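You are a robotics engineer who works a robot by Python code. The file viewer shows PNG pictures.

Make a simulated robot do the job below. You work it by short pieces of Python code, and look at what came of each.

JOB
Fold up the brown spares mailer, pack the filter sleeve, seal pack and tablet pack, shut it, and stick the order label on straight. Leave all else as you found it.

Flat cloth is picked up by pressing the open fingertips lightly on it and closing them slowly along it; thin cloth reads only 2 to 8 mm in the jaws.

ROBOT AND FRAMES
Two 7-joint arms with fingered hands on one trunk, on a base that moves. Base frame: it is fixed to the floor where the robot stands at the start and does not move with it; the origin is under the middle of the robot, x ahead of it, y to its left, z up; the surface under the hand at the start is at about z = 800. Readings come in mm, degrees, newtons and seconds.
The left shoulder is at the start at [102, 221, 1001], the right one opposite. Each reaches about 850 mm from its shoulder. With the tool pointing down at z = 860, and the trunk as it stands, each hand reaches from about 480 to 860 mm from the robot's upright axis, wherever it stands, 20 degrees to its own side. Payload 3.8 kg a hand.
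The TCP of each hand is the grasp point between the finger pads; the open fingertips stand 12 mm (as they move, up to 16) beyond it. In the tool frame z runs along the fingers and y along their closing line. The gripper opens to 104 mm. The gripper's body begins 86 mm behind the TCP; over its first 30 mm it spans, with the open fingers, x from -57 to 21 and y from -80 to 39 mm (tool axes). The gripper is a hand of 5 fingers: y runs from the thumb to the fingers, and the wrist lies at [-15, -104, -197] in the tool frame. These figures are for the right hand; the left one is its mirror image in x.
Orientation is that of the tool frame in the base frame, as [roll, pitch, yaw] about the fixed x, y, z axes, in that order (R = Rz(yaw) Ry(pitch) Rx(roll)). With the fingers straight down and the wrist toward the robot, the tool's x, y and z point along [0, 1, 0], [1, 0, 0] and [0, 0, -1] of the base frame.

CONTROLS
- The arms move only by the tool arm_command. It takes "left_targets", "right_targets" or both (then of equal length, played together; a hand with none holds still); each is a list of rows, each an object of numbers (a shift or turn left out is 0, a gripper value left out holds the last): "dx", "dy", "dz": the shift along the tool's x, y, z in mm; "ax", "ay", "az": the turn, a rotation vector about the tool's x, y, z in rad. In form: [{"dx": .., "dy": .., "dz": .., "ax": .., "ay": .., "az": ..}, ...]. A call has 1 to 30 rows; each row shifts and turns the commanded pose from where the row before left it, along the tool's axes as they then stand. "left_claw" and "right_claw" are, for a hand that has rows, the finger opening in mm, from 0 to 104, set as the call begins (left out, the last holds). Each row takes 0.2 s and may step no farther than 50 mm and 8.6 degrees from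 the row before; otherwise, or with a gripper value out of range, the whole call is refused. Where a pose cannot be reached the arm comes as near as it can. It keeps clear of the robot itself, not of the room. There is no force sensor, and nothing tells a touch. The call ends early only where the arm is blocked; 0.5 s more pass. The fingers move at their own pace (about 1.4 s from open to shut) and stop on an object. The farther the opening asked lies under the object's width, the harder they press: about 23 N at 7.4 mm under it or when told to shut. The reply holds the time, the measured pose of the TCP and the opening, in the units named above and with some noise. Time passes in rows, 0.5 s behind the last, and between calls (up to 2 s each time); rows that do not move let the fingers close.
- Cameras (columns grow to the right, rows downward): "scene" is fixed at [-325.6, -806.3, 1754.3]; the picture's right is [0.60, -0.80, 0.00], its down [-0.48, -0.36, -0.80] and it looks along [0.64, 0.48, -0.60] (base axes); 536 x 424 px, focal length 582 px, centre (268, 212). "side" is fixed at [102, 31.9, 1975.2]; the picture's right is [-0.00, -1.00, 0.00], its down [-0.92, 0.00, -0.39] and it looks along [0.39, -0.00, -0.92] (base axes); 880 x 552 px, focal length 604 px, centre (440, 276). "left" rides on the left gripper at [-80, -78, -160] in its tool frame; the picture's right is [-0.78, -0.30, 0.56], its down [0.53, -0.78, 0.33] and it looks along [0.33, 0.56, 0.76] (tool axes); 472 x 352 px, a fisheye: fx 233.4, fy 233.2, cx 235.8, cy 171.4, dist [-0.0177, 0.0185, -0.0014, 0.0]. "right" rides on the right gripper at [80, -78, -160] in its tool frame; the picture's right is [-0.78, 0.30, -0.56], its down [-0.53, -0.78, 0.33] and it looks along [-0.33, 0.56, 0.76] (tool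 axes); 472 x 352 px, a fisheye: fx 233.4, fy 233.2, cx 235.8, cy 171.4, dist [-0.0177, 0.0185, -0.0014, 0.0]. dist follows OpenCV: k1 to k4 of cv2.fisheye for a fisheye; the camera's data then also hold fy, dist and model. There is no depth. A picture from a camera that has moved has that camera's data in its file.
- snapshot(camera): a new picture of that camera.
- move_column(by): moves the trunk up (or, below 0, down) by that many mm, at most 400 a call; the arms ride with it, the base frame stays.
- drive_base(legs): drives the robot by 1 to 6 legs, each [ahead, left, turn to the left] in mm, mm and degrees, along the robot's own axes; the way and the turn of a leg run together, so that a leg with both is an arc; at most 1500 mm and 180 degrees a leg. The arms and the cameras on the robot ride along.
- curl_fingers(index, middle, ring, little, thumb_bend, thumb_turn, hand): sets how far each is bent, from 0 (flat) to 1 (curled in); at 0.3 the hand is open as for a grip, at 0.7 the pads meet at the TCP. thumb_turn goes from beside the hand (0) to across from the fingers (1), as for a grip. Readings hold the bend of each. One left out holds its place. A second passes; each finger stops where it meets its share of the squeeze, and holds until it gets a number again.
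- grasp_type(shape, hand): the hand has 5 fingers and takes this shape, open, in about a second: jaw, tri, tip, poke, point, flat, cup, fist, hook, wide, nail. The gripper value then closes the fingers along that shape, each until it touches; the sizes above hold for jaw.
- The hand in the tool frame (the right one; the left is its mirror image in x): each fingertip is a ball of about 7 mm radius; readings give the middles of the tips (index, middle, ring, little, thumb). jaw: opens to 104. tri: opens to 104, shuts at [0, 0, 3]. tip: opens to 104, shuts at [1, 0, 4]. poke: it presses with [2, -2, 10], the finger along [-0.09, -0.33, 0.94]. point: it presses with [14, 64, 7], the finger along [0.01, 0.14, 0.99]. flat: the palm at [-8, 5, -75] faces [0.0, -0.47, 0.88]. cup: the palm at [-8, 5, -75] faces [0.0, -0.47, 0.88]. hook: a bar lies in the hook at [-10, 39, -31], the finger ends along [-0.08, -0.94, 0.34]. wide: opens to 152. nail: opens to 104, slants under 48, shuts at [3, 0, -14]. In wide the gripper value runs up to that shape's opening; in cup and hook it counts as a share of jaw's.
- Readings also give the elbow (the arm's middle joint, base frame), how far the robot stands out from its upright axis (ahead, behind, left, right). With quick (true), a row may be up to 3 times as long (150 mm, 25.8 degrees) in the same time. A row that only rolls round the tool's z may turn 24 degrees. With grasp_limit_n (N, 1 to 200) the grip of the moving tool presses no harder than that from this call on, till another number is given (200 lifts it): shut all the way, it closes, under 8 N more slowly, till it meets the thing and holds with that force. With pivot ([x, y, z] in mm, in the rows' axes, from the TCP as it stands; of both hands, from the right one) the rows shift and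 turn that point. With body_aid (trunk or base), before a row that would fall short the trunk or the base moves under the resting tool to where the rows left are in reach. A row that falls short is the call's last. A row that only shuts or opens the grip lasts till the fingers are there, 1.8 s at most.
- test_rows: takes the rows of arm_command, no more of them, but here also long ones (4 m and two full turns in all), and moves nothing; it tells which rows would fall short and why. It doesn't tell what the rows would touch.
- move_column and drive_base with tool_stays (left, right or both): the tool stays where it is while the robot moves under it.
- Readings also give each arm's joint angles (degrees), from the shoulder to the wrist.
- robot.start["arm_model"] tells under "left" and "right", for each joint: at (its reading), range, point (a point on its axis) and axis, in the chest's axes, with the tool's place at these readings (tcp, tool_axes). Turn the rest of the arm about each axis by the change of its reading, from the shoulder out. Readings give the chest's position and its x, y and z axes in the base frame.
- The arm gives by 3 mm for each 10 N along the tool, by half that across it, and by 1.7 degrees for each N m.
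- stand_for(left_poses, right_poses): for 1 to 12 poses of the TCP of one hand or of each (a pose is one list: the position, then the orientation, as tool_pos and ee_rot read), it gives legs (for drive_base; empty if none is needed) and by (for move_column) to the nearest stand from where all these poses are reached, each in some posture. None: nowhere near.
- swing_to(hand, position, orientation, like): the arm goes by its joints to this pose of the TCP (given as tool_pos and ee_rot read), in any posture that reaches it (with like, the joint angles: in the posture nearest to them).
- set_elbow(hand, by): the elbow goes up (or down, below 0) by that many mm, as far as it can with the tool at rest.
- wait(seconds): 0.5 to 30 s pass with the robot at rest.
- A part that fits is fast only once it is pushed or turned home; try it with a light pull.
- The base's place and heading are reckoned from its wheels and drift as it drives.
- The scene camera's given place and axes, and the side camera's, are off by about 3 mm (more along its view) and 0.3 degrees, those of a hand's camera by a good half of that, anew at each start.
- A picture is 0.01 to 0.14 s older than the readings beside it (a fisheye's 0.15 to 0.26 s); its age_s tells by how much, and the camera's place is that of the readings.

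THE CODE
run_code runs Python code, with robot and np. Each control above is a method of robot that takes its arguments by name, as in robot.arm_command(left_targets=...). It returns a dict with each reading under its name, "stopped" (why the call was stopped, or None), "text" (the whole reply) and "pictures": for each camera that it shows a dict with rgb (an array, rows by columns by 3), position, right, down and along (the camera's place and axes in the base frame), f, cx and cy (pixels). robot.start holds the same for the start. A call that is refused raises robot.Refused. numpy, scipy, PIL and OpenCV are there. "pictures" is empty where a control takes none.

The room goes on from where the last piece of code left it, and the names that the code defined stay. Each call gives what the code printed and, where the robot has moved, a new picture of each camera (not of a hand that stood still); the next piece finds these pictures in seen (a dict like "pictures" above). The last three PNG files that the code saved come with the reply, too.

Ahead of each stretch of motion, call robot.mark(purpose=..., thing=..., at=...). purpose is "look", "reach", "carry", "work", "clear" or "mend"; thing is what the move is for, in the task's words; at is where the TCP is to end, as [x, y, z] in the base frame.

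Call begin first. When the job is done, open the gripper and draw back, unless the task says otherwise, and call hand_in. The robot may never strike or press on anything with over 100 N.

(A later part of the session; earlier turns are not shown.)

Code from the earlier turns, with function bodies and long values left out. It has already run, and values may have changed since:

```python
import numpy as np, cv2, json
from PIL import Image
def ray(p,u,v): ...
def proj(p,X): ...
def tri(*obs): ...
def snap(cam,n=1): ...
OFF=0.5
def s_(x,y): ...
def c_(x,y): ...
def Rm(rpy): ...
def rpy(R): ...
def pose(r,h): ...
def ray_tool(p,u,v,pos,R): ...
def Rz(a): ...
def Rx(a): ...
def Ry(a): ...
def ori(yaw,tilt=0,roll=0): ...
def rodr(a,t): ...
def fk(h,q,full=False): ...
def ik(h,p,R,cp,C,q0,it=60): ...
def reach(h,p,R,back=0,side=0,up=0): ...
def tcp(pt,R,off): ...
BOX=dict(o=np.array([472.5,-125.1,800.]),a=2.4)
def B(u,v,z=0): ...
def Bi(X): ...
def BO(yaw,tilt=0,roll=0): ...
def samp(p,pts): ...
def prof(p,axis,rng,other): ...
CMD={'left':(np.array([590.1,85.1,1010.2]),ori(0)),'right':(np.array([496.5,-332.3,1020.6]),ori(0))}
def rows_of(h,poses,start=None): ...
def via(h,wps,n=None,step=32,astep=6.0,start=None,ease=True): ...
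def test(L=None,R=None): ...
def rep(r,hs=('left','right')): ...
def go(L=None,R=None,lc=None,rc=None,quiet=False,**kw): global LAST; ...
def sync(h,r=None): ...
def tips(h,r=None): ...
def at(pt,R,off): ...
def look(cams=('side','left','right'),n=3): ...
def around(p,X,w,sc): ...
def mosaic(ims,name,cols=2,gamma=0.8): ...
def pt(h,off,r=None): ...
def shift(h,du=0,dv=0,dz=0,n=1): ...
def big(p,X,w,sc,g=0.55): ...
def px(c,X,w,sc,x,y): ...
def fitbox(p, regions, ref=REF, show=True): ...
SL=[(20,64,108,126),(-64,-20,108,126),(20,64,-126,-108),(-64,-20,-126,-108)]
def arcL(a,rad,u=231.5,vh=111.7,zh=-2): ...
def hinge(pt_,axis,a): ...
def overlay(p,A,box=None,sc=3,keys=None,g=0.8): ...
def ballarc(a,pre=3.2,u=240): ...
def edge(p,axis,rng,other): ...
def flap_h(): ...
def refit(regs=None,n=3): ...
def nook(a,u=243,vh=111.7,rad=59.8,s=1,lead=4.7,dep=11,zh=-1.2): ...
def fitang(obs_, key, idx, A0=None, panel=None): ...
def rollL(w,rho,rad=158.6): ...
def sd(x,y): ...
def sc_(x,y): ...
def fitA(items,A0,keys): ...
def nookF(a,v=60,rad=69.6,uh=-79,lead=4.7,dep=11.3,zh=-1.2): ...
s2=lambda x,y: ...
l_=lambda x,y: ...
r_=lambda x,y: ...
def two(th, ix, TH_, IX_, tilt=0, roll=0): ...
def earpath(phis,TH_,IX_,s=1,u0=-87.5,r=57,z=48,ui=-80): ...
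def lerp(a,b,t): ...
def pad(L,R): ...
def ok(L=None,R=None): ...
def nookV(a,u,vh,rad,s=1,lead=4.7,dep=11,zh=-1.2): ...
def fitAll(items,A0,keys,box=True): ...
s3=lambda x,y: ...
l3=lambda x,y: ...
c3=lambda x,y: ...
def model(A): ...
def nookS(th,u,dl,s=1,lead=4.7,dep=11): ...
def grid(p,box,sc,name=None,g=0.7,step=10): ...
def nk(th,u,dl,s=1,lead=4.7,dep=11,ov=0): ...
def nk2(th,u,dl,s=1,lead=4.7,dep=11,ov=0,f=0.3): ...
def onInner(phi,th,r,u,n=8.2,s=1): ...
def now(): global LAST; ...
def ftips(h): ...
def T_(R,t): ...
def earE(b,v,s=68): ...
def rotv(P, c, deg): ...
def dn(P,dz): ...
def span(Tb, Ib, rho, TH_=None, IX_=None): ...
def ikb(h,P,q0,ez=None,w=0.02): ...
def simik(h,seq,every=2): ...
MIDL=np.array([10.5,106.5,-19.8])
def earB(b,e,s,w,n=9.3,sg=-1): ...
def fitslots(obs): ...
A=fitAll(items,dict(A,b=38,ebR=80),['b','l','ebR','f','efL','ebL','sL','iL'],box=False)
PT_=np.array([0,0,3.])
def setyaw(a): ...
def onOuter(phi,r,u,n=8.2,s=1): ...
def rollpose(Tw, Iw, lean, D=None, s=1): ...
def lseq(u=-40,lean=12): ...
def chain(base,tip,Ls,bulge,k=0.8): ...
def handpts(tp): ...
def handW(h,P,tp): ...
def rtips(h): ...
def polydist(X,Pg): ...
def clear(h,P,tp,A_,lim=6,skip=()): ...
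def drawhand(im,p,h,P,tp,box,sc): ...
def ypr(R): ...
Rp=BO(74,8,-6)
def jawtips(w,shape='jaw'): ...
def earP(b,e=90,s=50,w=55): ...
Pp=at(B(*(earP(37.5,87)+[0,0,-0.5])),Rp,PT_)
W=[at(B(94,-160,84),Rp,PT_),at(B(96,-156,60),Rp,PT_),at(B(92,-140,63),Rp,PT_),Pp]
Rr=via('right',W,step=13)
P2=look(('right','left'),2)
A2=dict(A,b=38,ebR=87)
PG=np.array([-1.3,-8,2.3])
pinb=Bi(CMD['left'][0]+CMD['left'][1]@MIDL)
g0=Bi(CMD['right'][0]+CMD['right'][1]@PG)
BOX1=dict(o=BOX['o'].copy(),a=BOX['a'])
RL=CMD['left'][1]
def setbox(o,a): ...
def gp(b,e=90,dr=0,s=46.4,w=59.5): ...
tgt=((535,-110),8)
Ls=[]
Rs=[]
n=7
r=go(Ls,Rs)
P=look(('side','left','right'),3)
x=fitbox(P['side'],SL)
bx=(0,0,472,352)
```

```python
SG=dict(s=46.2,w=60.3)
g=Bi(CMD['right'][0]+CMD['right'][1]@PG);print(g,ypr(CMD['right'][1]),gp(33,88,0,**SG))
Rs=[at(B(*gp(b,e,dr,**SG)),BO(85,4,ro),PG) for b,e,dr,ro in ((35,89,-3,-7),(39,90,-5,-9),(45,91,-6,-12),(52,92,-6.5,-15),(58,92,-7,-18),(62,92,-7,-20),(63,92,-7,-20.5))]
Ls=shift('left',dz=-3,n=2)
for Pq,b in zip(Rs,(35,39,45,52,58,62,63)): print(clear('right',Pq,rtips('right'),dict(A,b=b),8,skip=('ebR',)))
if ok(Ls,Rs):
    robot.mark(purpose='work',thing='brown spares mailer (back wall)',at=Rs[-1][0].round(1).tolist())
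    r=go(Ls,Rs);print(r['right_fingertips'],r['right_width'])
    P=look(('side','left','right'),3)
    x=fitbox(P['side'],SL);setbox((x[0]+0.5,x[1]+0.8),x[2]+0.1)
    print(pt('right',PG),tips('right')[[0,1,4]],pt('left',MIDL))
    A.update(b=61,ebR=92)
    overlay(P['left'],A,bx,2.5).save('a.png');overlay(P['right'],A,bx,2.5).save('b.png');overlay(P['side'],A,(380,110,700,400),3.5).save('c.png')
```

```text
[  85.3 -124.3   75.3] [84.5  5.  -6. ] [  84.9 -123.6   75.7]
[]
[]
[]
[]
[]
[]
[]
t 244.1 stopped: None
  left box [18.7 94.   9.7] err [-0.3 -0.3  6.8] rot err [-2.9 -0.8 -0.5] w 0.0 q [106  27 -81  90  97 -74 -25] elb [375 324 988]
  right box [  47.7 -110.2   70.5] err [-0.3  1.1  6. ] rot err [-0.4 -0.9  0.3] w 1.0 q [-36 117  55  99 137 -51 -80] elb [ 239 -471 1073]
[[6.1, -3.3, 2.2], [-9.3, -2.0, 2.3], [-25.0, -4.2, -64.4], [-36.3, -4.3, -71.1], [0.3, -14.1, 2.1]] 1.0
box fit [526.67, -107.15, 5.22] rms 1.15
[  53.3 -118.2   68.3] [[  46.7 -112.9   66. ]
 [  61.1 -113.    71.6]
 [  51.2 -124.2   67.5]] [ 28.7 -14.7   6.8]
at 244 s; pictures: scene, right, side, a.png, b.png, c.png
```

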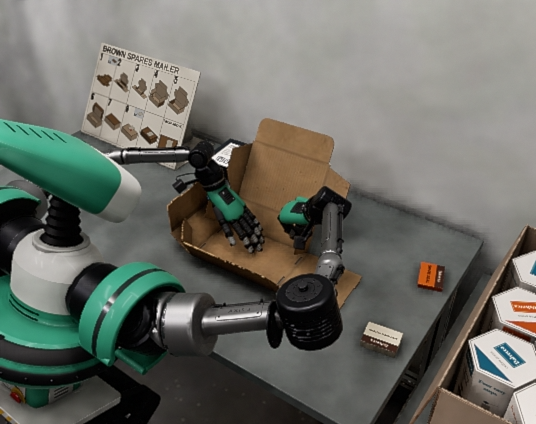

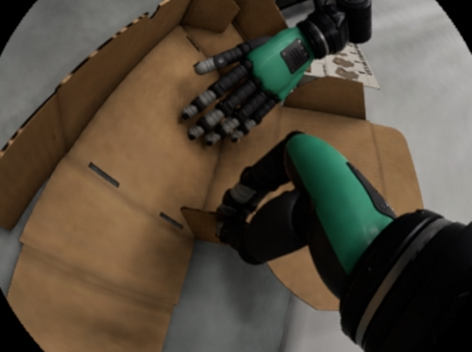

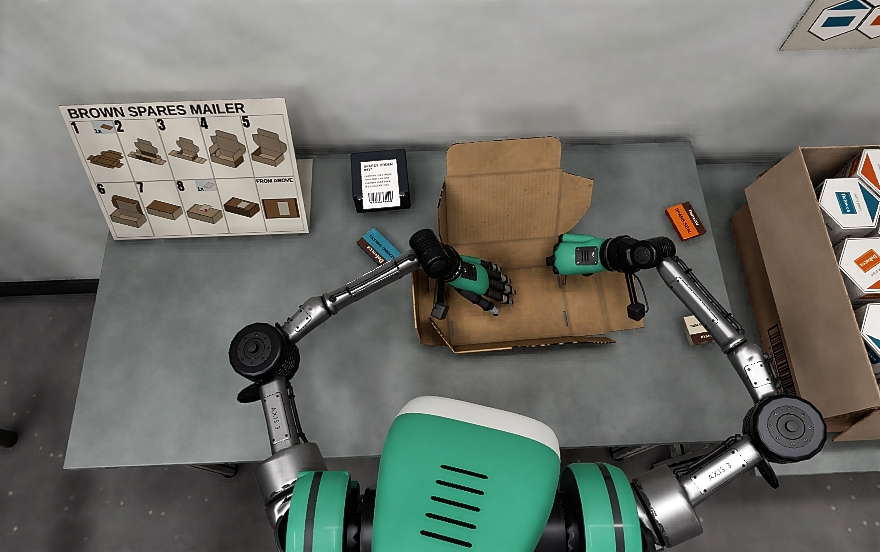

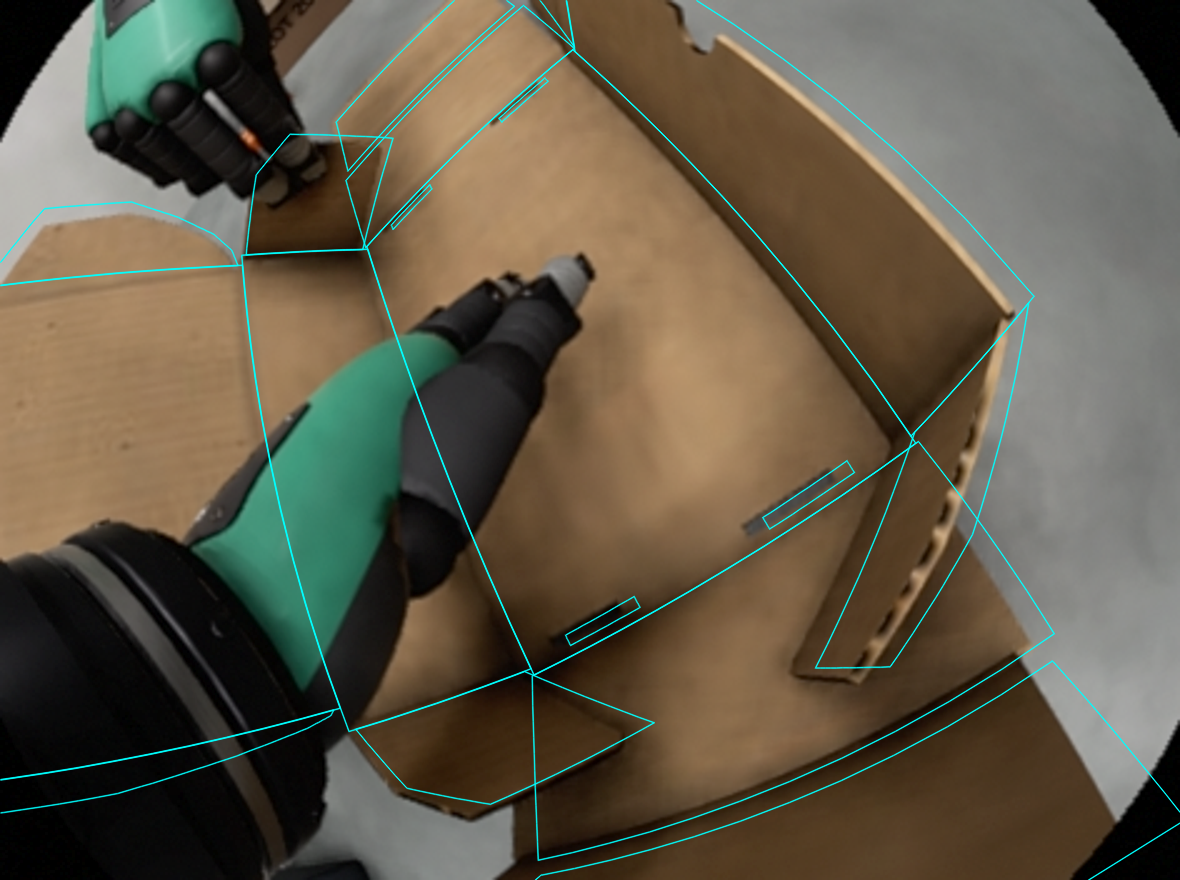

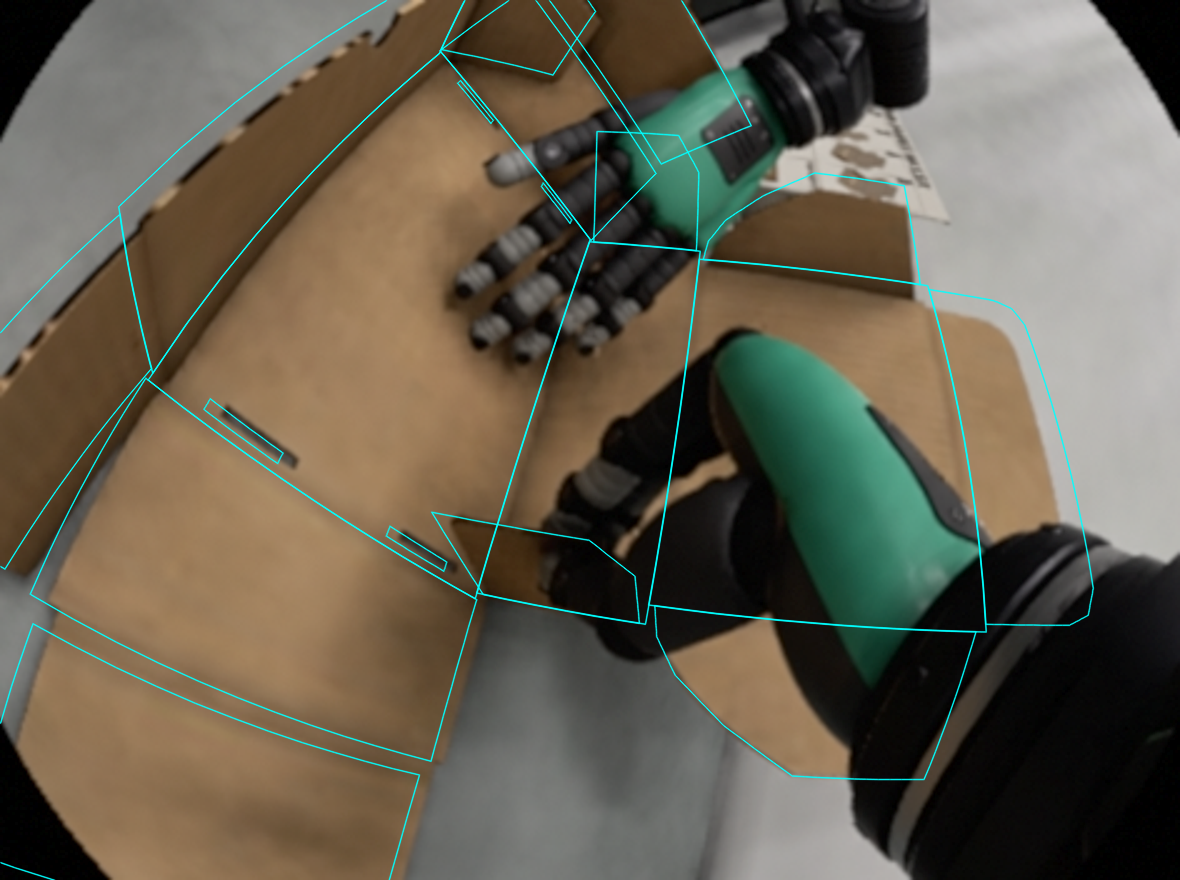

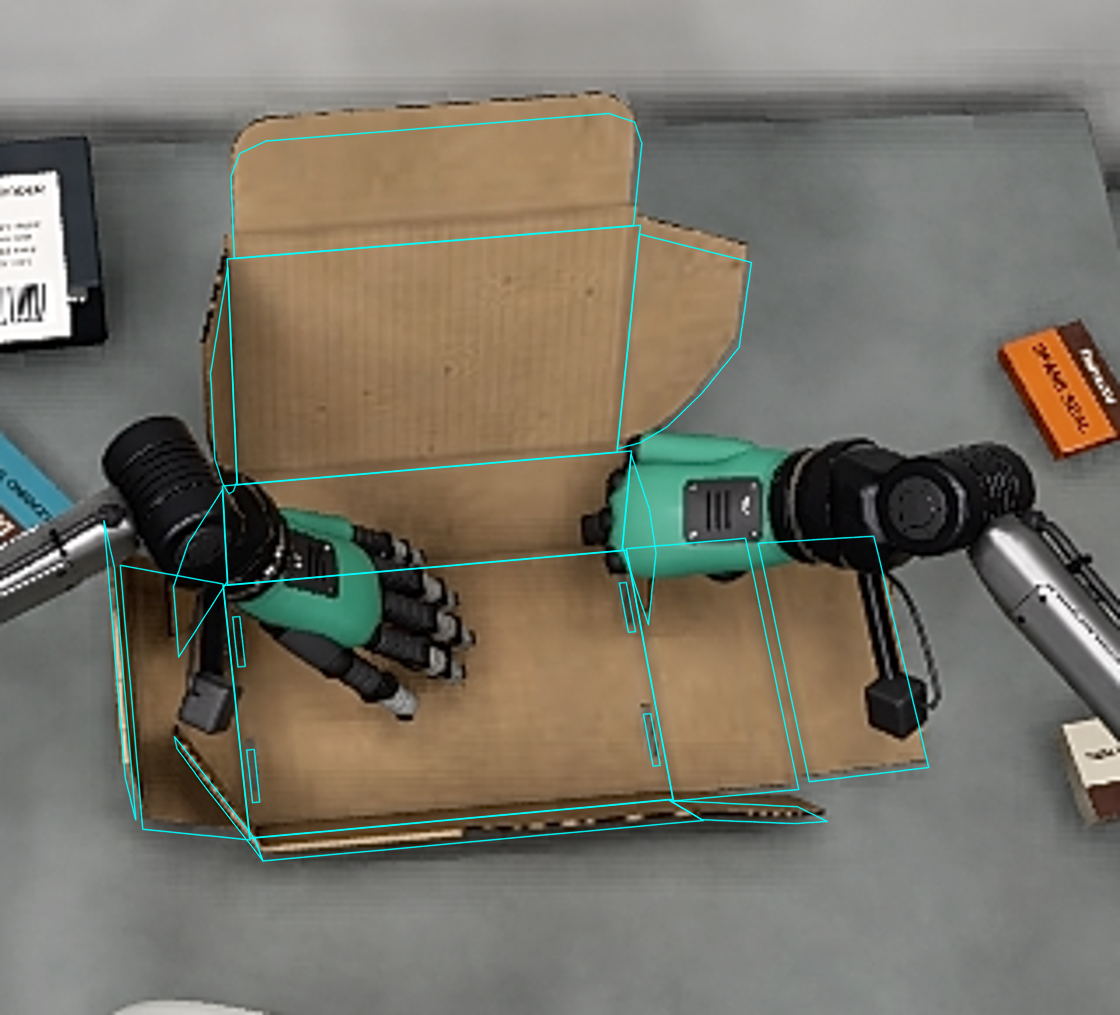

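```python
x=fitbox(P['side'],[SL[1],SL[3],(-78,-20,-280,-268),(-86,-72,-270,-130)])
setbox((531,-106.2),5.5);A.update(b=59.5,ebR=92)
print(pt('right',PG))
U=-30;LEAN=15;DD=73
def rp(phi,psi,rt=60,u=None,lean=None,D=None,s=1):
    # thumb on the outer wall at radius rt, finger row on the inner wall at ball distance D
    u=U if u is None else u;lean=LEAN if lean is None else lean;D=D or DD
    T=onOuter(phi,rt,u,s=s);rs=np.arange(0,90,0.25);r=rs[np.argmin([abs(np.linalg.norm(onInner(phi,psi-phi,x,u,s=s)-T)-D) for x in rs])]
    return rollpose(T,onInner(phi,psi-phi,r,u,s=s),lean,D,s),r
def fp(v,z,tilt,u=None,lean=None,D=None):
    return at(B(U if u is None else u,v,z),BO(-90,tilt,0)@Ry(LEAN if lean is None else lean),(0,(D or DD)/2,3))
ST=[(55,145,70,62),(62,153,75,61),(70,162,79,60),(78,171,83,60),(85,181,86,60),(89,198,88,59),(90,213,90,58)]
tp=jawtips(58)
for v,z,t in ((215,104,50),(196,100,50),(165,102,51),(140,104,54)):
    Pq=fp(v,z,t);print(v,Bi(Pq[0]+Pq[1]@[0,-36.5,3]),clear('left',Pq,tp,A,8))
for phi,psi,b,rt in ST:
    Pq,r_=rp(phi,psi,rt);print(phi,psi,r_,Bi(Pq[0]).round(0),ypr(Pq[1]),clear('left',Pq,tp,dict(A,sL=phi,iL=psi-phi,b=b,f=b,efL=phi,ebL=phi),8))
Pq=at(B(U,120.5,24),BO(-90,-20,0)@Ry(LEAN),(0,0,3));print(clear('left',Pq,jawtips(8),dict(A,sL=90,iL=180,b=90,f=90,efL=90,ebL=90),8))
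p0,R_0=CMD['left']
hov=fp(222,135,46)
W=[(p0+[0,0,45],R_0),at(B(-10,95,130),BO(-90,5,0),MIDL),hov]
Ls=via('left',W,astep=7.5,step=40)
for i,Pq in enumerate(Ls): print(i,Bi(Pq[0]).round(0),clear('left',Pq,rtips('left'),A,10))
r=test(L=Ls+via('left',[fp(196,100,50)],start=hov))
```

```text
box fit [533.46, -107.23, 4.6] rms 0.78
[  49.1 -118.2   68.3]
215 [-30.  261.9  48.1] []
196 [-30.  242.9  44.1] [(-2.4, 'iL', 'ixT'), (-0.5, 'iL', 'miT'), (-0.4, 'iL', 'ix2'), (1.4, 'iL', 'mi2'), (5.7, 'iL', 'riT')]
165 [-30.  210.9  45.3] [(-5.0, 'iL', 'liT'), (7.4, 'iL', 'riT')]
140 [-30.  182.9  44.9] [(-6.8, 'iL', 'thT'), (-3.9, 'sL', 'thT'), (4.6, 'iL', 'ix1'), (5.9, 'iL', 'palm')]
55 145 55.5 [-31. 147.  76.] [-90.   54.8  15. ] [(-5.3, 'efL', 'thT'), (-2.0, 'iL', 'ixT'), (0.7, 'sL', 'thT'), (1.6, 'iL', 'miT')]
62 153 55.5 [-31. 136.  78.] [-90.   47.7  15. ] [(-2.1, 'iL', 'ixT'), (-1.7, 'efL', 'thT'), (0.7, 'sL', 'thT'), (1.6, 'iL', 'miT')]
70 162 55.25 [-31. 125.  78.] [-90.   39.7  15. ] [(-2.0, 'iL', 'ixT'), (0.7, 'sL', 'thT'), (1.6, 'iL', 'miT'), (1.7, 'efL', 'thT')]
78 171 55.5 [-31. 114.  77.] [-90.   30.9  15. ] [(-2.0, 'iL', 'ixT'), (0.7, 'sL', 'thT'), (1.5, 'iL', 'miT'), (3.7, 'efL', 'thT')]
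85 181 56.0 [-31. 103.  74.] [-90.   21.3  15. ] [(-2.0, 'iL', 'ixT'), (0.7, 'sL', 'thT'), (1.6, 'iL', 'miT'), (3.9, 'efL', 'thT')]
89 198 59.25 [-31.  96.  65.] [-90.    6.5  15. ] [(-2.0, 'iL', 'ixT'), (0.6, 'sL', 'thT'), (1.5, 'iL', 'miT'), (3.4, 'efL', 'thT')]
90 213 64.0 [-31.  95.  55.] [-90.   -7.2  15. ] [(-2.0, 'iL', 'ixT'), (0.5, 'sL', 'thT'), (1.5, 'iL', 'miT'), (3.2, 'efL', 'thT'), (6.8, 'sL', 'th2')]
[(-3.1, 'iL', 'ixT'), (-1.7, 'iL', 'miT'), (0.5, 'sL', 'th2'), (0.6, 'sL', 'thT'), (0.8, 'sL', 'th1'), (1.2, 'efL', 'ixT'), (2.0, 'iL', 'riT'), (2.6, 'efL', 'miT'), (3.3, 'efL', 'thT'), (3.9, 'efL', 'th2'), (3.9, 'sL', 'ixT'), (5.3, 'sL', 'miT'), (5.5, 'efL', 'th1'), (6.3, 'efL', 'riT'), (6.3, 'iL', 'th1'), (7.5, 'iL', 'th2'), (7.6, 'iL', 'thT')]
0 [19. 94. 28.] []
1 [19. 94. 50.] []
2 [ 13. 110.  68.] []
3 [ -3. 150.  86.] []
4 [-18. 192.  99.] []
5 [-23. 210. 103.] []
6 [-26. 225. 106.] []
7 [-28. 235. 108.] []
8 [-30. 243. 110.] []
9 [-30. 247. 110.] []
10 [-31. 249. 111.] []
11 [-31. 249. 111.] []
every row is in reach
left fingertips at the last pose, as now bent (base frame): [[467.0, 64.0, 961.0], [490.0, 61.0, 969.0], [509.0, 77.0, 969.0], [524.0, 105.0, 964.0], [429.0, 97.0, 940.0]]
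at 244 s; pictures: scene, side
```

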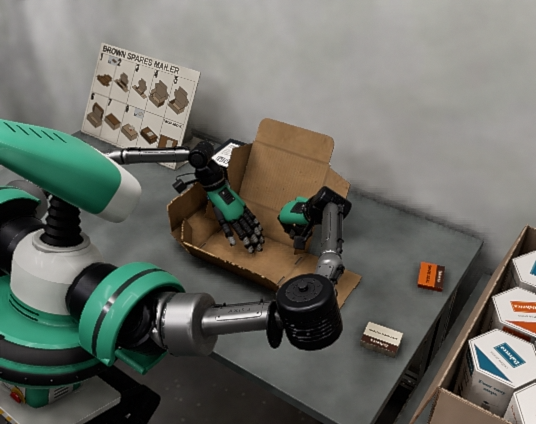

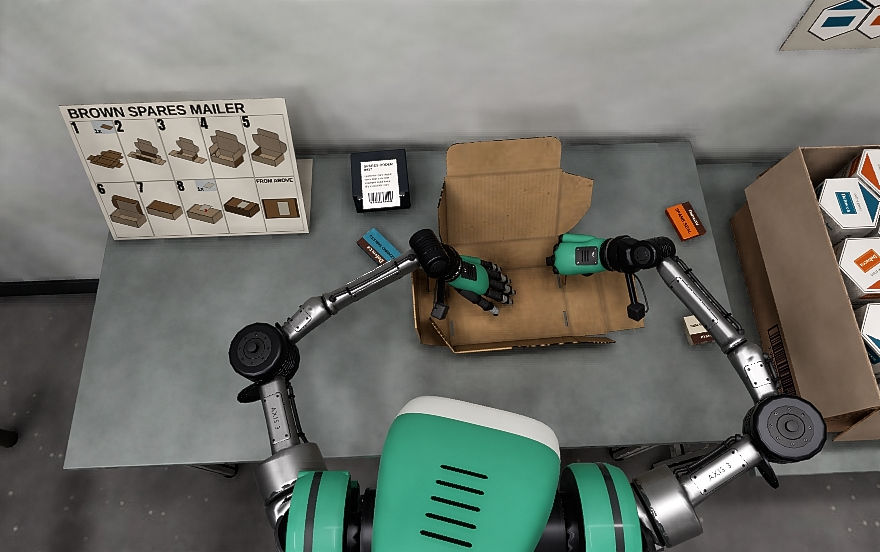

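```python
hov=fp(226,128,47)
W=[(p0+[0,0,45],R_0),at(B(-10,95,130),BO(-90,5,0),MIDL),hov]
Ls=via('left',W,astep=7.5,step=40)
print([clear('left',Pq,rtips('left'),A,8) for Pq in Ls],clear('left',hov,jawtips(104),A,10))
robot.mark(purpose='reach',thing='brown spares mailer (left side wall)',at=hov[0].round(1).tolist())
r=go(L=Ls)
LAST=robot.grasp_type(shape='jaw',hand='left');rep(LAST)
P=look(('side','left','right'),3)
x=fitbox(P['side'],[SL[0],SL[1],SL[3],(-78,-20,-280,-268)])
print(pt('right',PG),LAST['right_fingertips'])
overlay(P['left'],A,bx,2.5).save('a.png');overlay(P['right'],A,bx,2.5).save('b.png');overlay(P['side'],A,(340,110,700,400),3.2).save('c.png')
```

```text
[[], [], [], [], [], [], [], [], [], [], [], []] []
t 248.7 stopped: None
  left box [-30.2 255.1 102.8] err [ 0.4  2.1 -0.5] rot err [ 0.1 -0.   0. ] w 0.0 q [ 18  84  -3 124 164 -39 -94] elb [130 508 965]
t 249.6 stopped: None
  left box [-30.3 255.1 102.6] err [ 0.3  2.1 -0.7] rot err [0.2 0.  0.1] w 99.6 q [ 18  84  -3 124 164 -39 -94] elb [130 508 965]
  right box [  49.3 -110.8   70.4] err [1.4 0.6 5.9] rot err [-0.3 -0.7  0.2] w 0.0 q [-36 117  55  99 137 -51 -80] elb [ 238 -467 1071]
box fit [530.4, -106.79, 3.63] rms 0.85
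[  50.7 -118.9   68.2] [[6.8, -4.2, -0.3], [-8.9, -2.9, 1.7], [-25.0, -4.2, -64.4], [-36.3, -4.3, -71.1], [-0.5, -15.6, 1.8]]
at 250 s; pictures: scene, left, side, a.png, b.png, c.png
```

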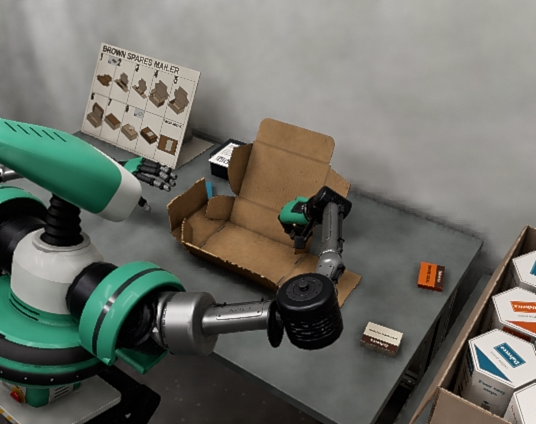

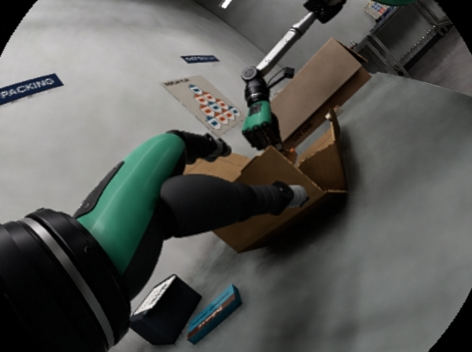

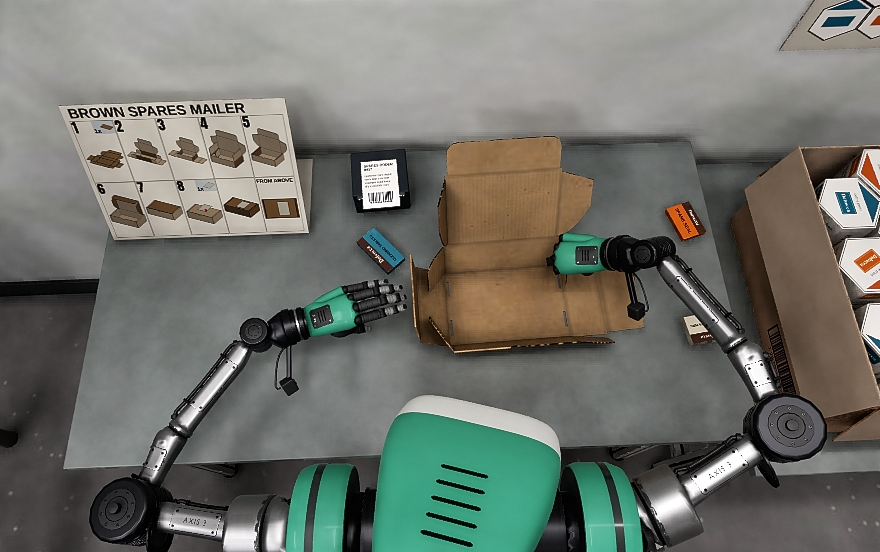

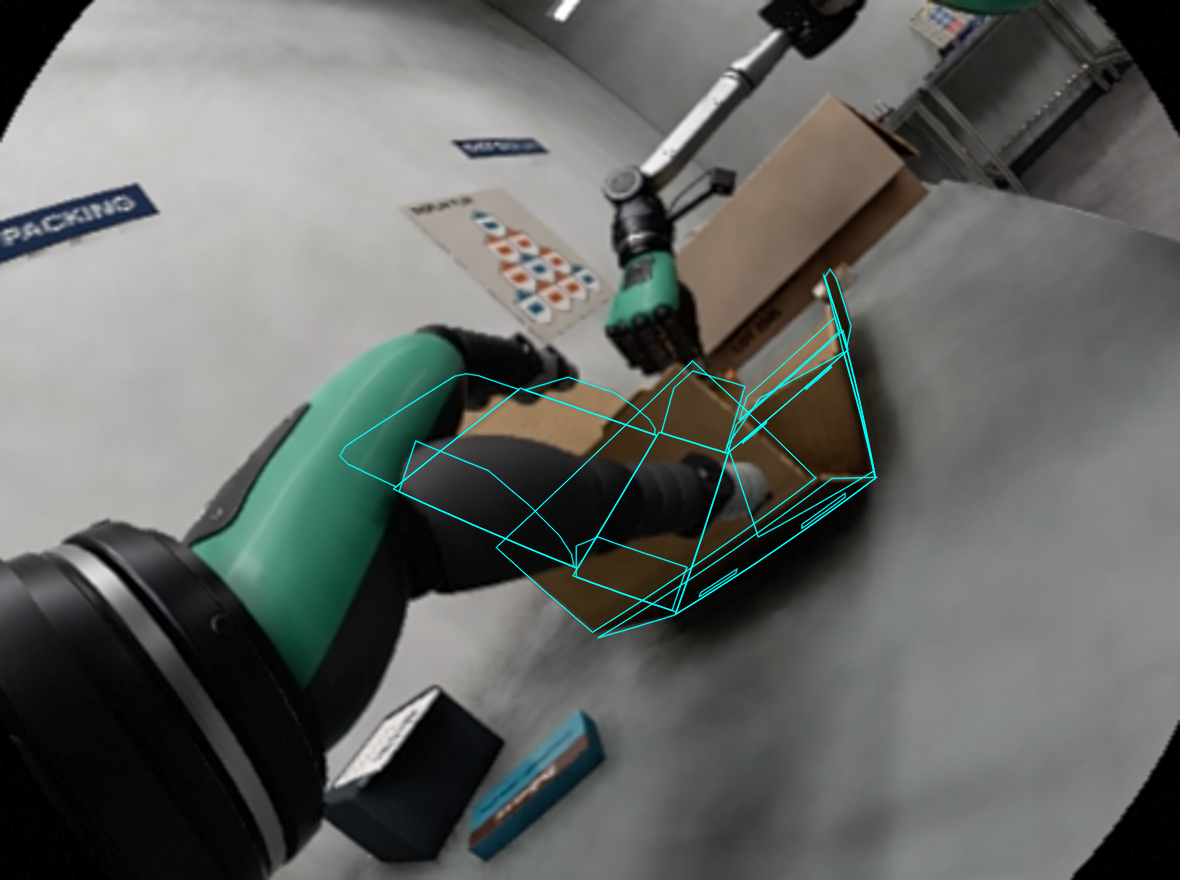

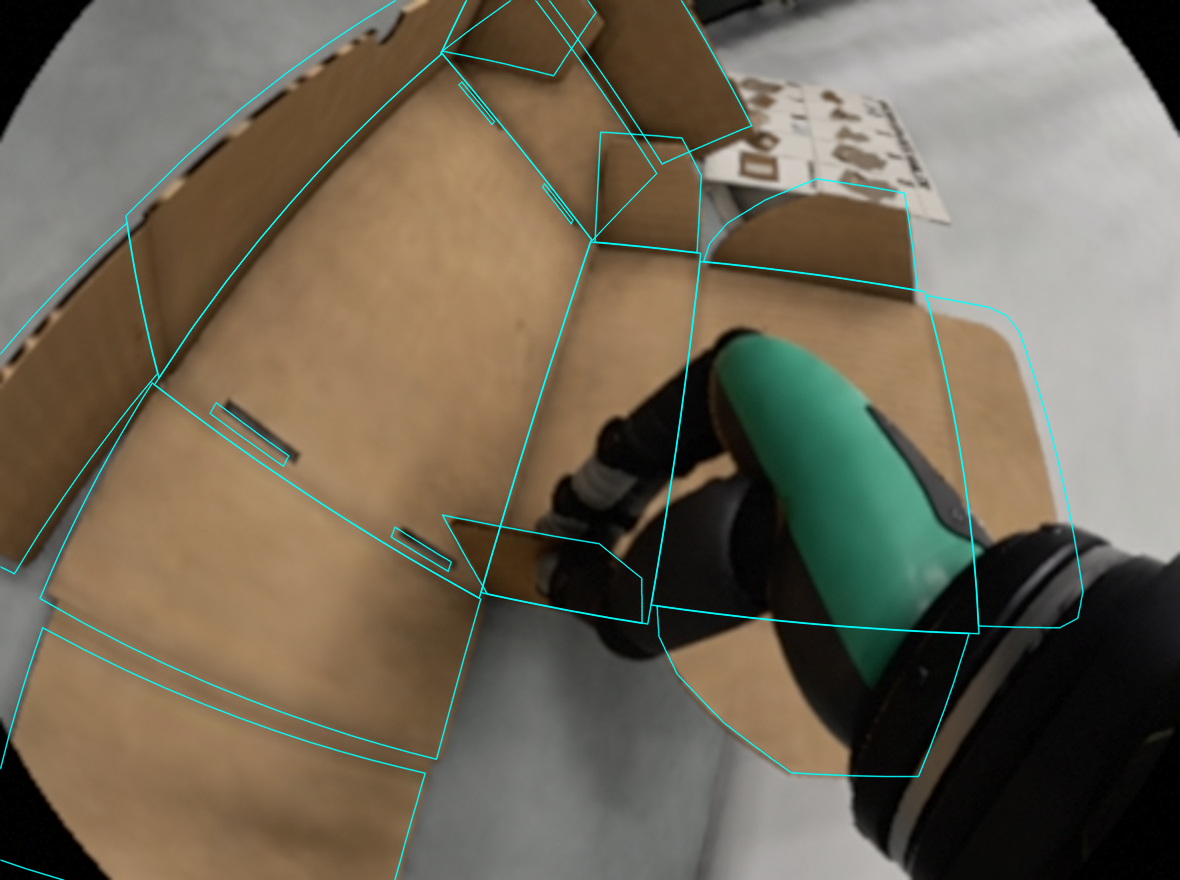

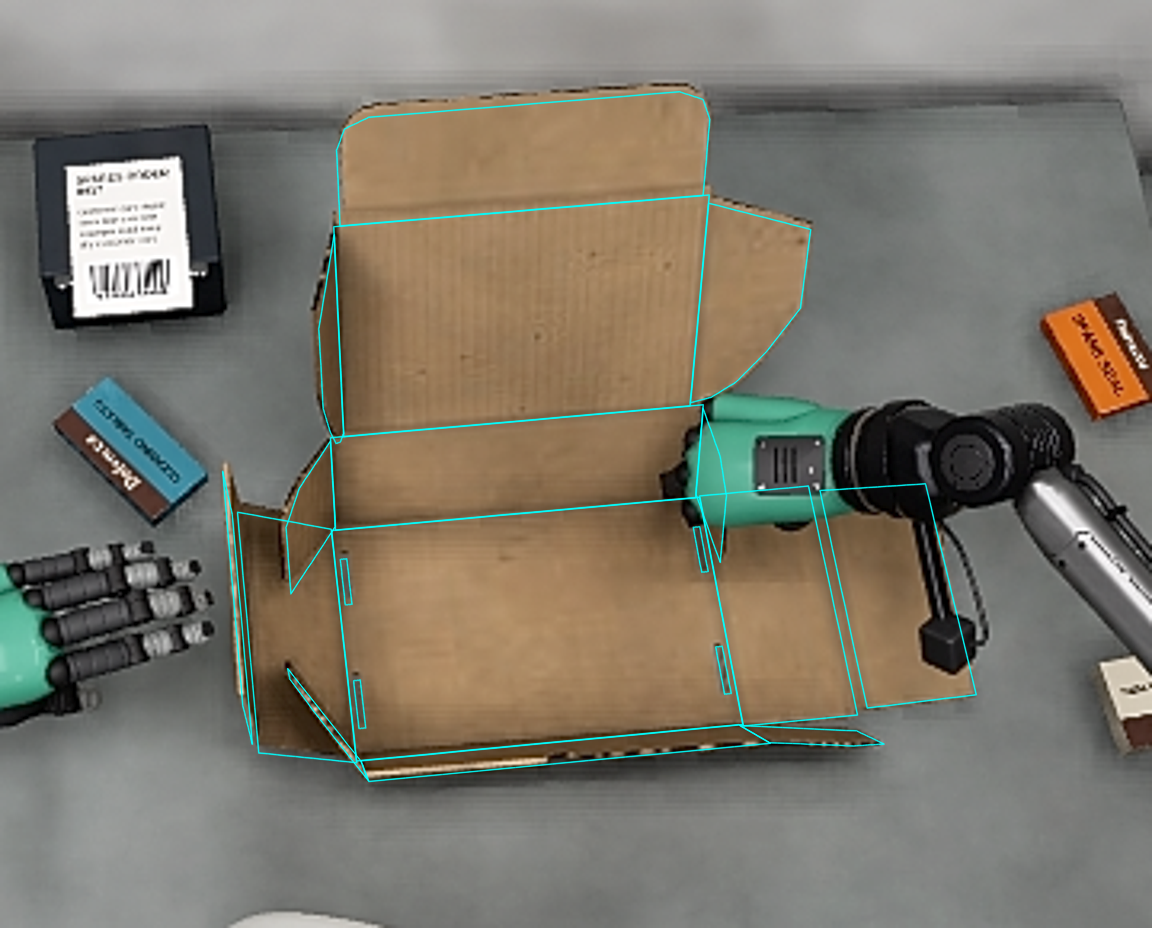

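```python
from scipy.ndimage import map_coordinates,gaussian_filter
def slotc(p,uu,vv,ru=26,rv=9,zoff=0):
    G=np.array(np.meshgrid(np.arange(uu-ru,uu+ru,0.5),np.arange(vv-rv,vv+rv,0.5),indexing='ij')).reshape(2,-1).T
    X=BOX['o']+(Rz(BOX['a'])@np.c_[G,np.full(len(G),zoff)].T).T;uv=proj(p,X)-OFF
    f=p['rgb'].astype(float)[...,0];s=map_coordinates(f,[uv[:,1],uv[:,0]],order=1).reshape(int(4*ru),-1)
    from scipy.ndimage import uniform_filter
    k=uniform_filter(s,(60,7))-uniform_filter(s,(90,30),mode='nearest');i,j=np.unravel_index(k.argmin(),k.shape)
    return uu-ru+i*0.5,vv-rv+j*0.5,round(float(k.min()),1)
print(OFF)
S4=snap('side',6)
for uu in (-42,42):
    for vv in (117,-117): print(uu,vv,slotc(S4,uu,vv),slotc(P['right'],uu,vv) if vv<0 else '')
grid(S4,(435,270,465,345),10,'a.png',step=5);grid(S4,(550,262,580,337),10,'b.png',step=5)
mosaic([Image.open('a.png'),Image.open('b.png')],'a.png',gamma=1)
for uu in (-42,42):
    for vv in (117,-117): print(proj(S4,B(uu,vv,0)))
```

```text
0.5
-42 117 (np.float64(-35.5), np.float64(117.0), -19.5) 
-42 -117 (np.float64(-39.0), np.float64(-116.5), -31.5) (np.float64(-38.0), np.float64(-113.5), -60.8)
42 117 (np.float64(44.5), np.float64(116.0), -14.5) 
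42 -117 (np.float64(35.5), np.float64(-117.5), -19.8) (np.float64(44.5), np.float64(-115.0), -39.8)
[[452.3 329.9]]
[[565.8 319.3]]
[[448.1 291.6]]
[[558.7 281.5]]
at 250 s; pictures: b.png, a.png
```

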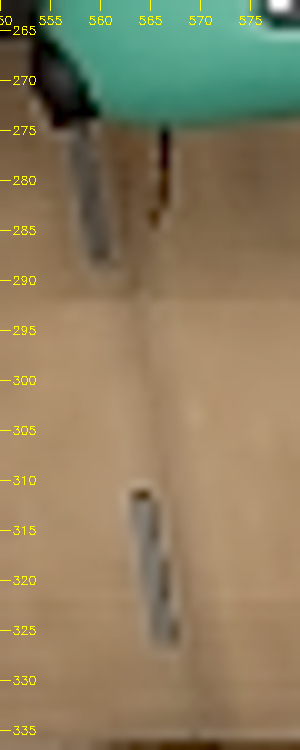

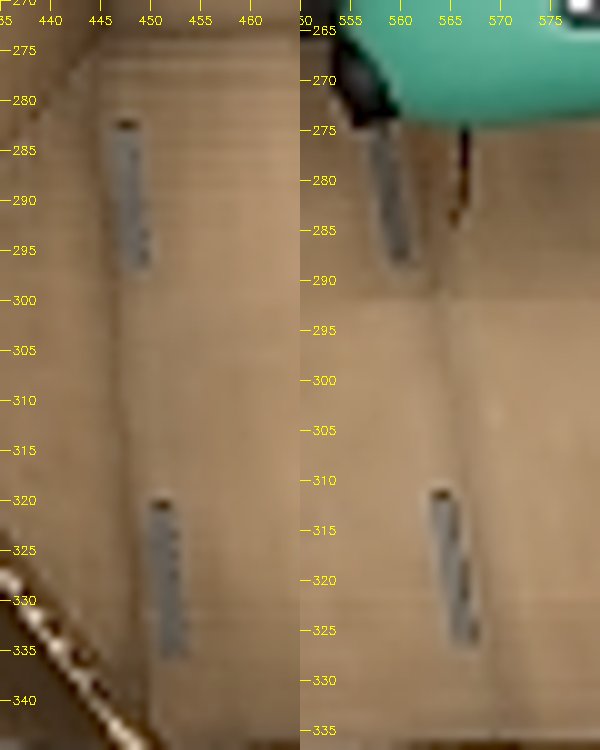

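```python
fitslots([((S4,451.7,327.8),(-42,117,0)),((S4,447.9,289.6),(42,117,0)),((S4,565.3,318.8),(-42,-117,0)),((S4,559,281),(42,-117,0))])
g=pt('right',PG);print(g,Bi(CMD['right'][0]+CMD['right'][1]@PG),gp(61,92,-7,**SG),gp(62,92,0,**SG))
def rpin(b,e=92,dr=-7,ro=None):
    ro=ro if ro is not None else np.interp(b,[63,75,90],[-20.5,-27,-34])
    return at(B(*gp(b,e,dr,**SG)),BO(85.5,4,ro),PG)
W=[fp(208,103,49),fp(196,99,50),fp(165,101,51),fp(142,103,53),rp(55,145,62)[0]]
Ls=via('left',W,step=14)
Rs=[]
for Pq in Ls:
    f_=Bi(Pq[0]+Pq[1]@[0,36.5,3]);b_=np.interp(f_[1],[122,165],[72,65]);Rs.append(rpin(b_));print(f_.round(0),round(b_))
print(ok(Ls,Rs))
```

```text
{'o': array([ 533.8, -105.7,  800. ]), 'a': np.float64(4.6473857154801905)} [-0.   0.   0.1 -0.   0.  -0.  -0.2  0. ]
[  49.6 -118.3   68.2] [  48.2 -118.8   62.2] [  51.4 -119.3   63.2] [  47.4 -119.3   69.1]
[-34. 222. 120.] 65
[-32. 217. 112.] 65
[-30. 210. 104.] 65
[-30. 197.  99.] 65
[-30. 182. 100.] 65
[-30. 166. 101.] 65
[-30. 152. 102.] 67
[-30. 140. 103.] 69
[-30. 131. 104.] 71
[-30. 123. 105.] 72
True
at 250 s; pictures: scene, side
```

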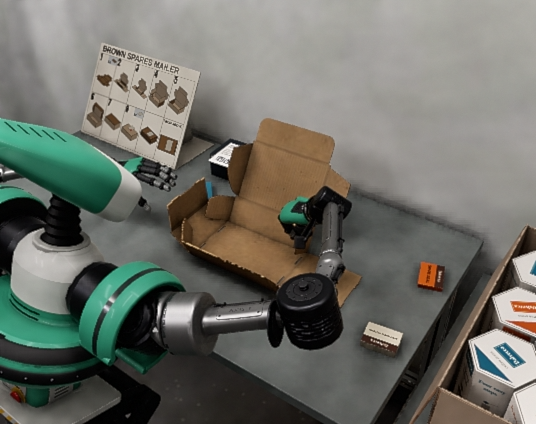

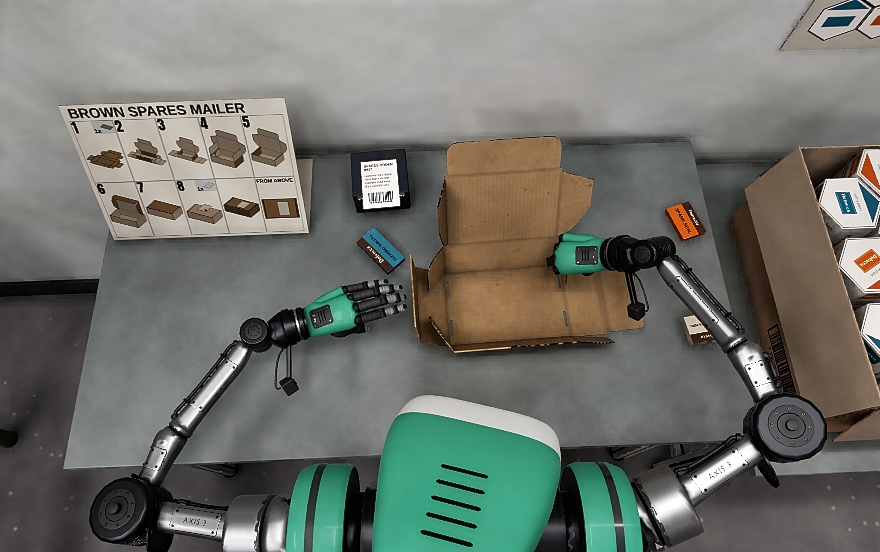

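```python
robot.mark(purpose='work',thing='brown spares mailer (left side wall)',at=Ls[-1][0].round(1).tolist())
Lrest,Rrest=Ls[7:],Rs[7:]
r=go(Ls[:7],Rs[:7],lc=58)
print(tips('left'),pt('right',PG))
P=look(('side','left','right','scene'),3)
A.update(b=64,sL=50,iL=72,efL=62,ebL=66)
def views(A,lb=(150,60,400,280),rb=(100,0,350,200),sb=(380,200,560,370)):
    mosaic([overlay(P['left'],A,lb,3),overlay(P['right'],A,rb,3),overlay(P['side'],A,sb,4),Image.fromarray(P['scene']['rgb']).crop((150,140,330,290)).resize((750,625),Image.BICUBIC)],'a.png',gamma=0.9)
views(A)
```

```text
t 251.4 stopped: None
  left box [-30.5 177.1  76.4] err [0.2 0.7 1.3] rot err [ 0.1 -0.3 -0.1] w 57.8 q [ 35  61 -23 122 138 -35 -80] elb [169 468 858]
  right box [  43.8 -110.5   68.9] err [0.4 0.9 6.9] rot err [ 0.  -0.6 -0.2] w 0.0 q [-35 115  54 102 135 -48 -79] elb [ 230 -476 1073]
[[-35.2 150.9 101. ]
 [-18.4 154.7 104.3]
 [ -4.3 160.4 110.5]
 [  7.8 171.8 120.4]
 [-29.3 196.3  46.3]] [  45.3 -118.5   66.7]
at 251 s; pictures: scene, right, left, side, a.png
```

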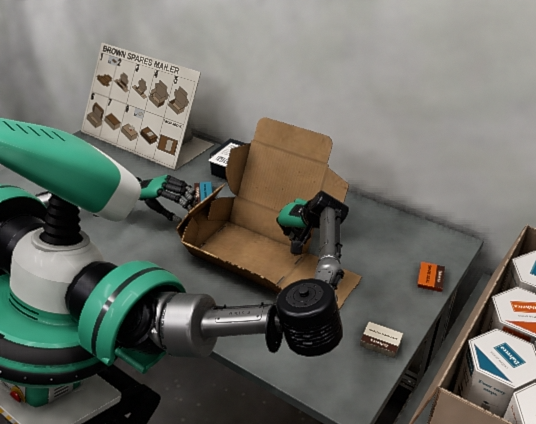

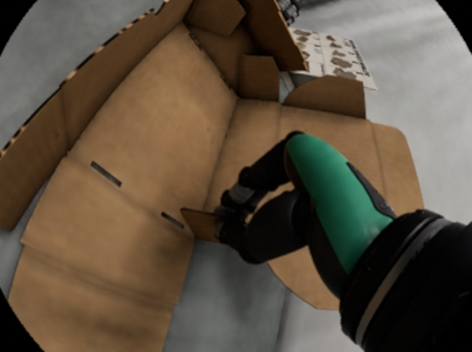

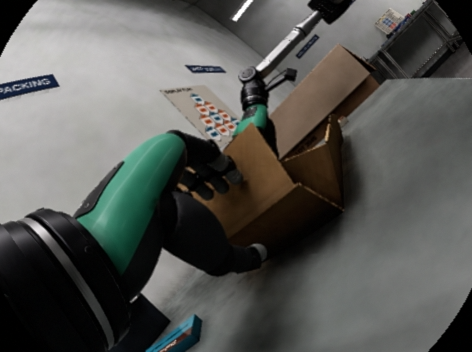

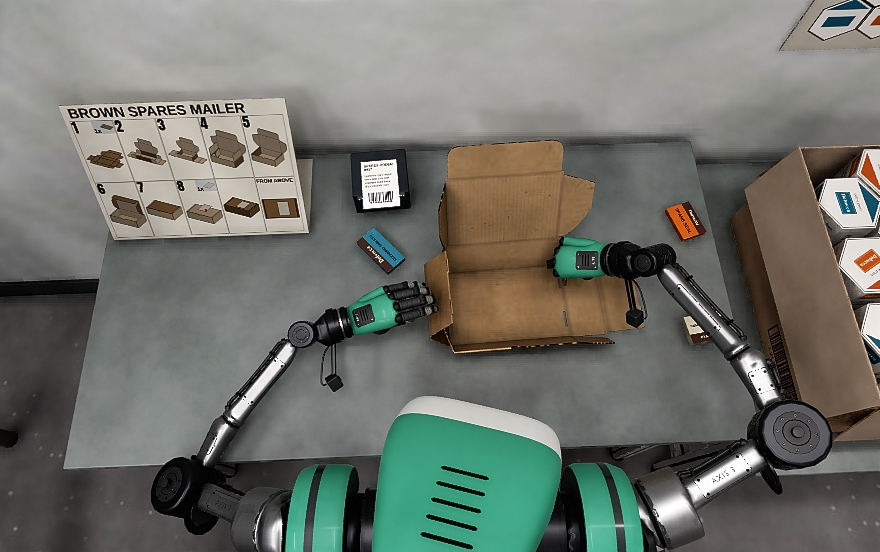

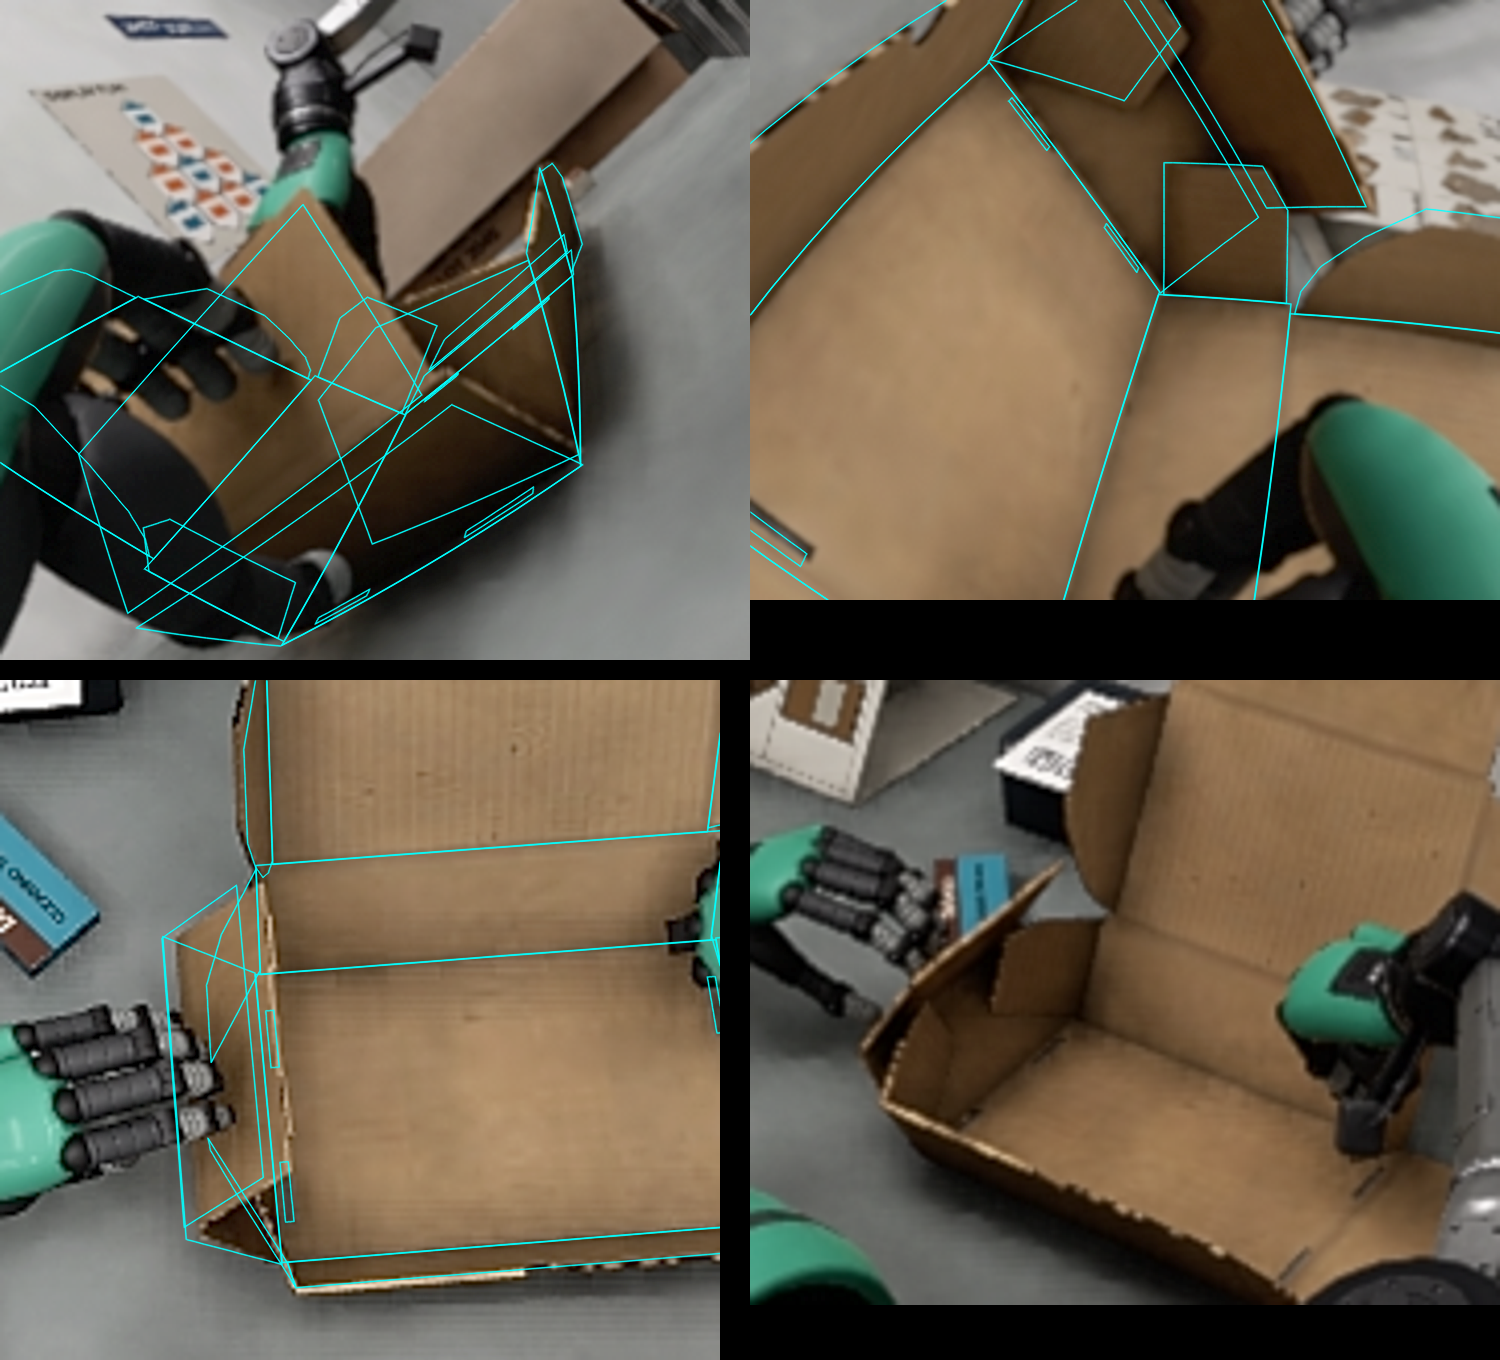

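```python
grid(P['side'],(415,235,475,360),7,'a.png');grid(P['left'],(220,105,360,225),7,'b.png');grid(P['scene'],(170,175,250,260),10,'c.png')
q=np.array(LAST['left_joint angles'])
for phi,psi,b,rt in ST:
    Pq=rp(phi,psi,rt)[0]
    print(phi,psi,[ (lambda o:(o[0].round(0).astype(int).tolist(),round(o[1],1),o[2].round(0).astype(int).tolist()))(ikb('left',Pq,q,ez=ez,w=0.002)) for ez in (860,960)])
```

```text
55 145 [([42, 59, -33, 122, 140, -30, -83], np.float64(0.0), [187, 463, 860]), ([58, 67, -52, 122, 164, -25, -102], np.float64(0.1), [200, 481, 908])]
62 153 [([47, 57, -34, 124, 120, -32, -63], np.float64(0.0), [203, 457, 860]), ([85, 69, -77, 124, 164, -20, -97], np.float64(0.0), [221, 485, 955])]
70 162 [([53, 53, -36, 124, 102, -38, -45], np.float64(0.0), [225, 446, 860]), ([89, 66, -76, 124, 131, -21, -64], np.float64(0.0), [238, 477, 960])]
78 171 [([60, 48, -38, 124, 89, -48, -33], np.float64(0.0), [253, 427, 860]), ([91, 61, -73, 124, 106, -29, -37], np.float64(0.0), [260, 464, 960])]
85 181 [([66, 41, -40, 123, 80, -61, -26], np.float64(0.0), [284, 400, 860]), ([93, 54, -71, 123, 93, -41, -24], np.float64(0.0), [287, 443, 960])]
89 198 [([72, 30, -42, 118, 70, -81, -22], np.float64(0.0), [322, 351, 860]), ([96, 44, -68, 118, 84, -60, -17], np.float64(0.0), [326, 403, 960])]
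90 213 [([74, 19, -44, 113, 62, -97, -22], np.float64(0.0), [344, 300, 860]), ([97, 33, -68, 113, 79, -76, -14], np.float64(0.0), [355, 360, 960])]
at 251 s; pictures: a.png, b.png, c.png
```

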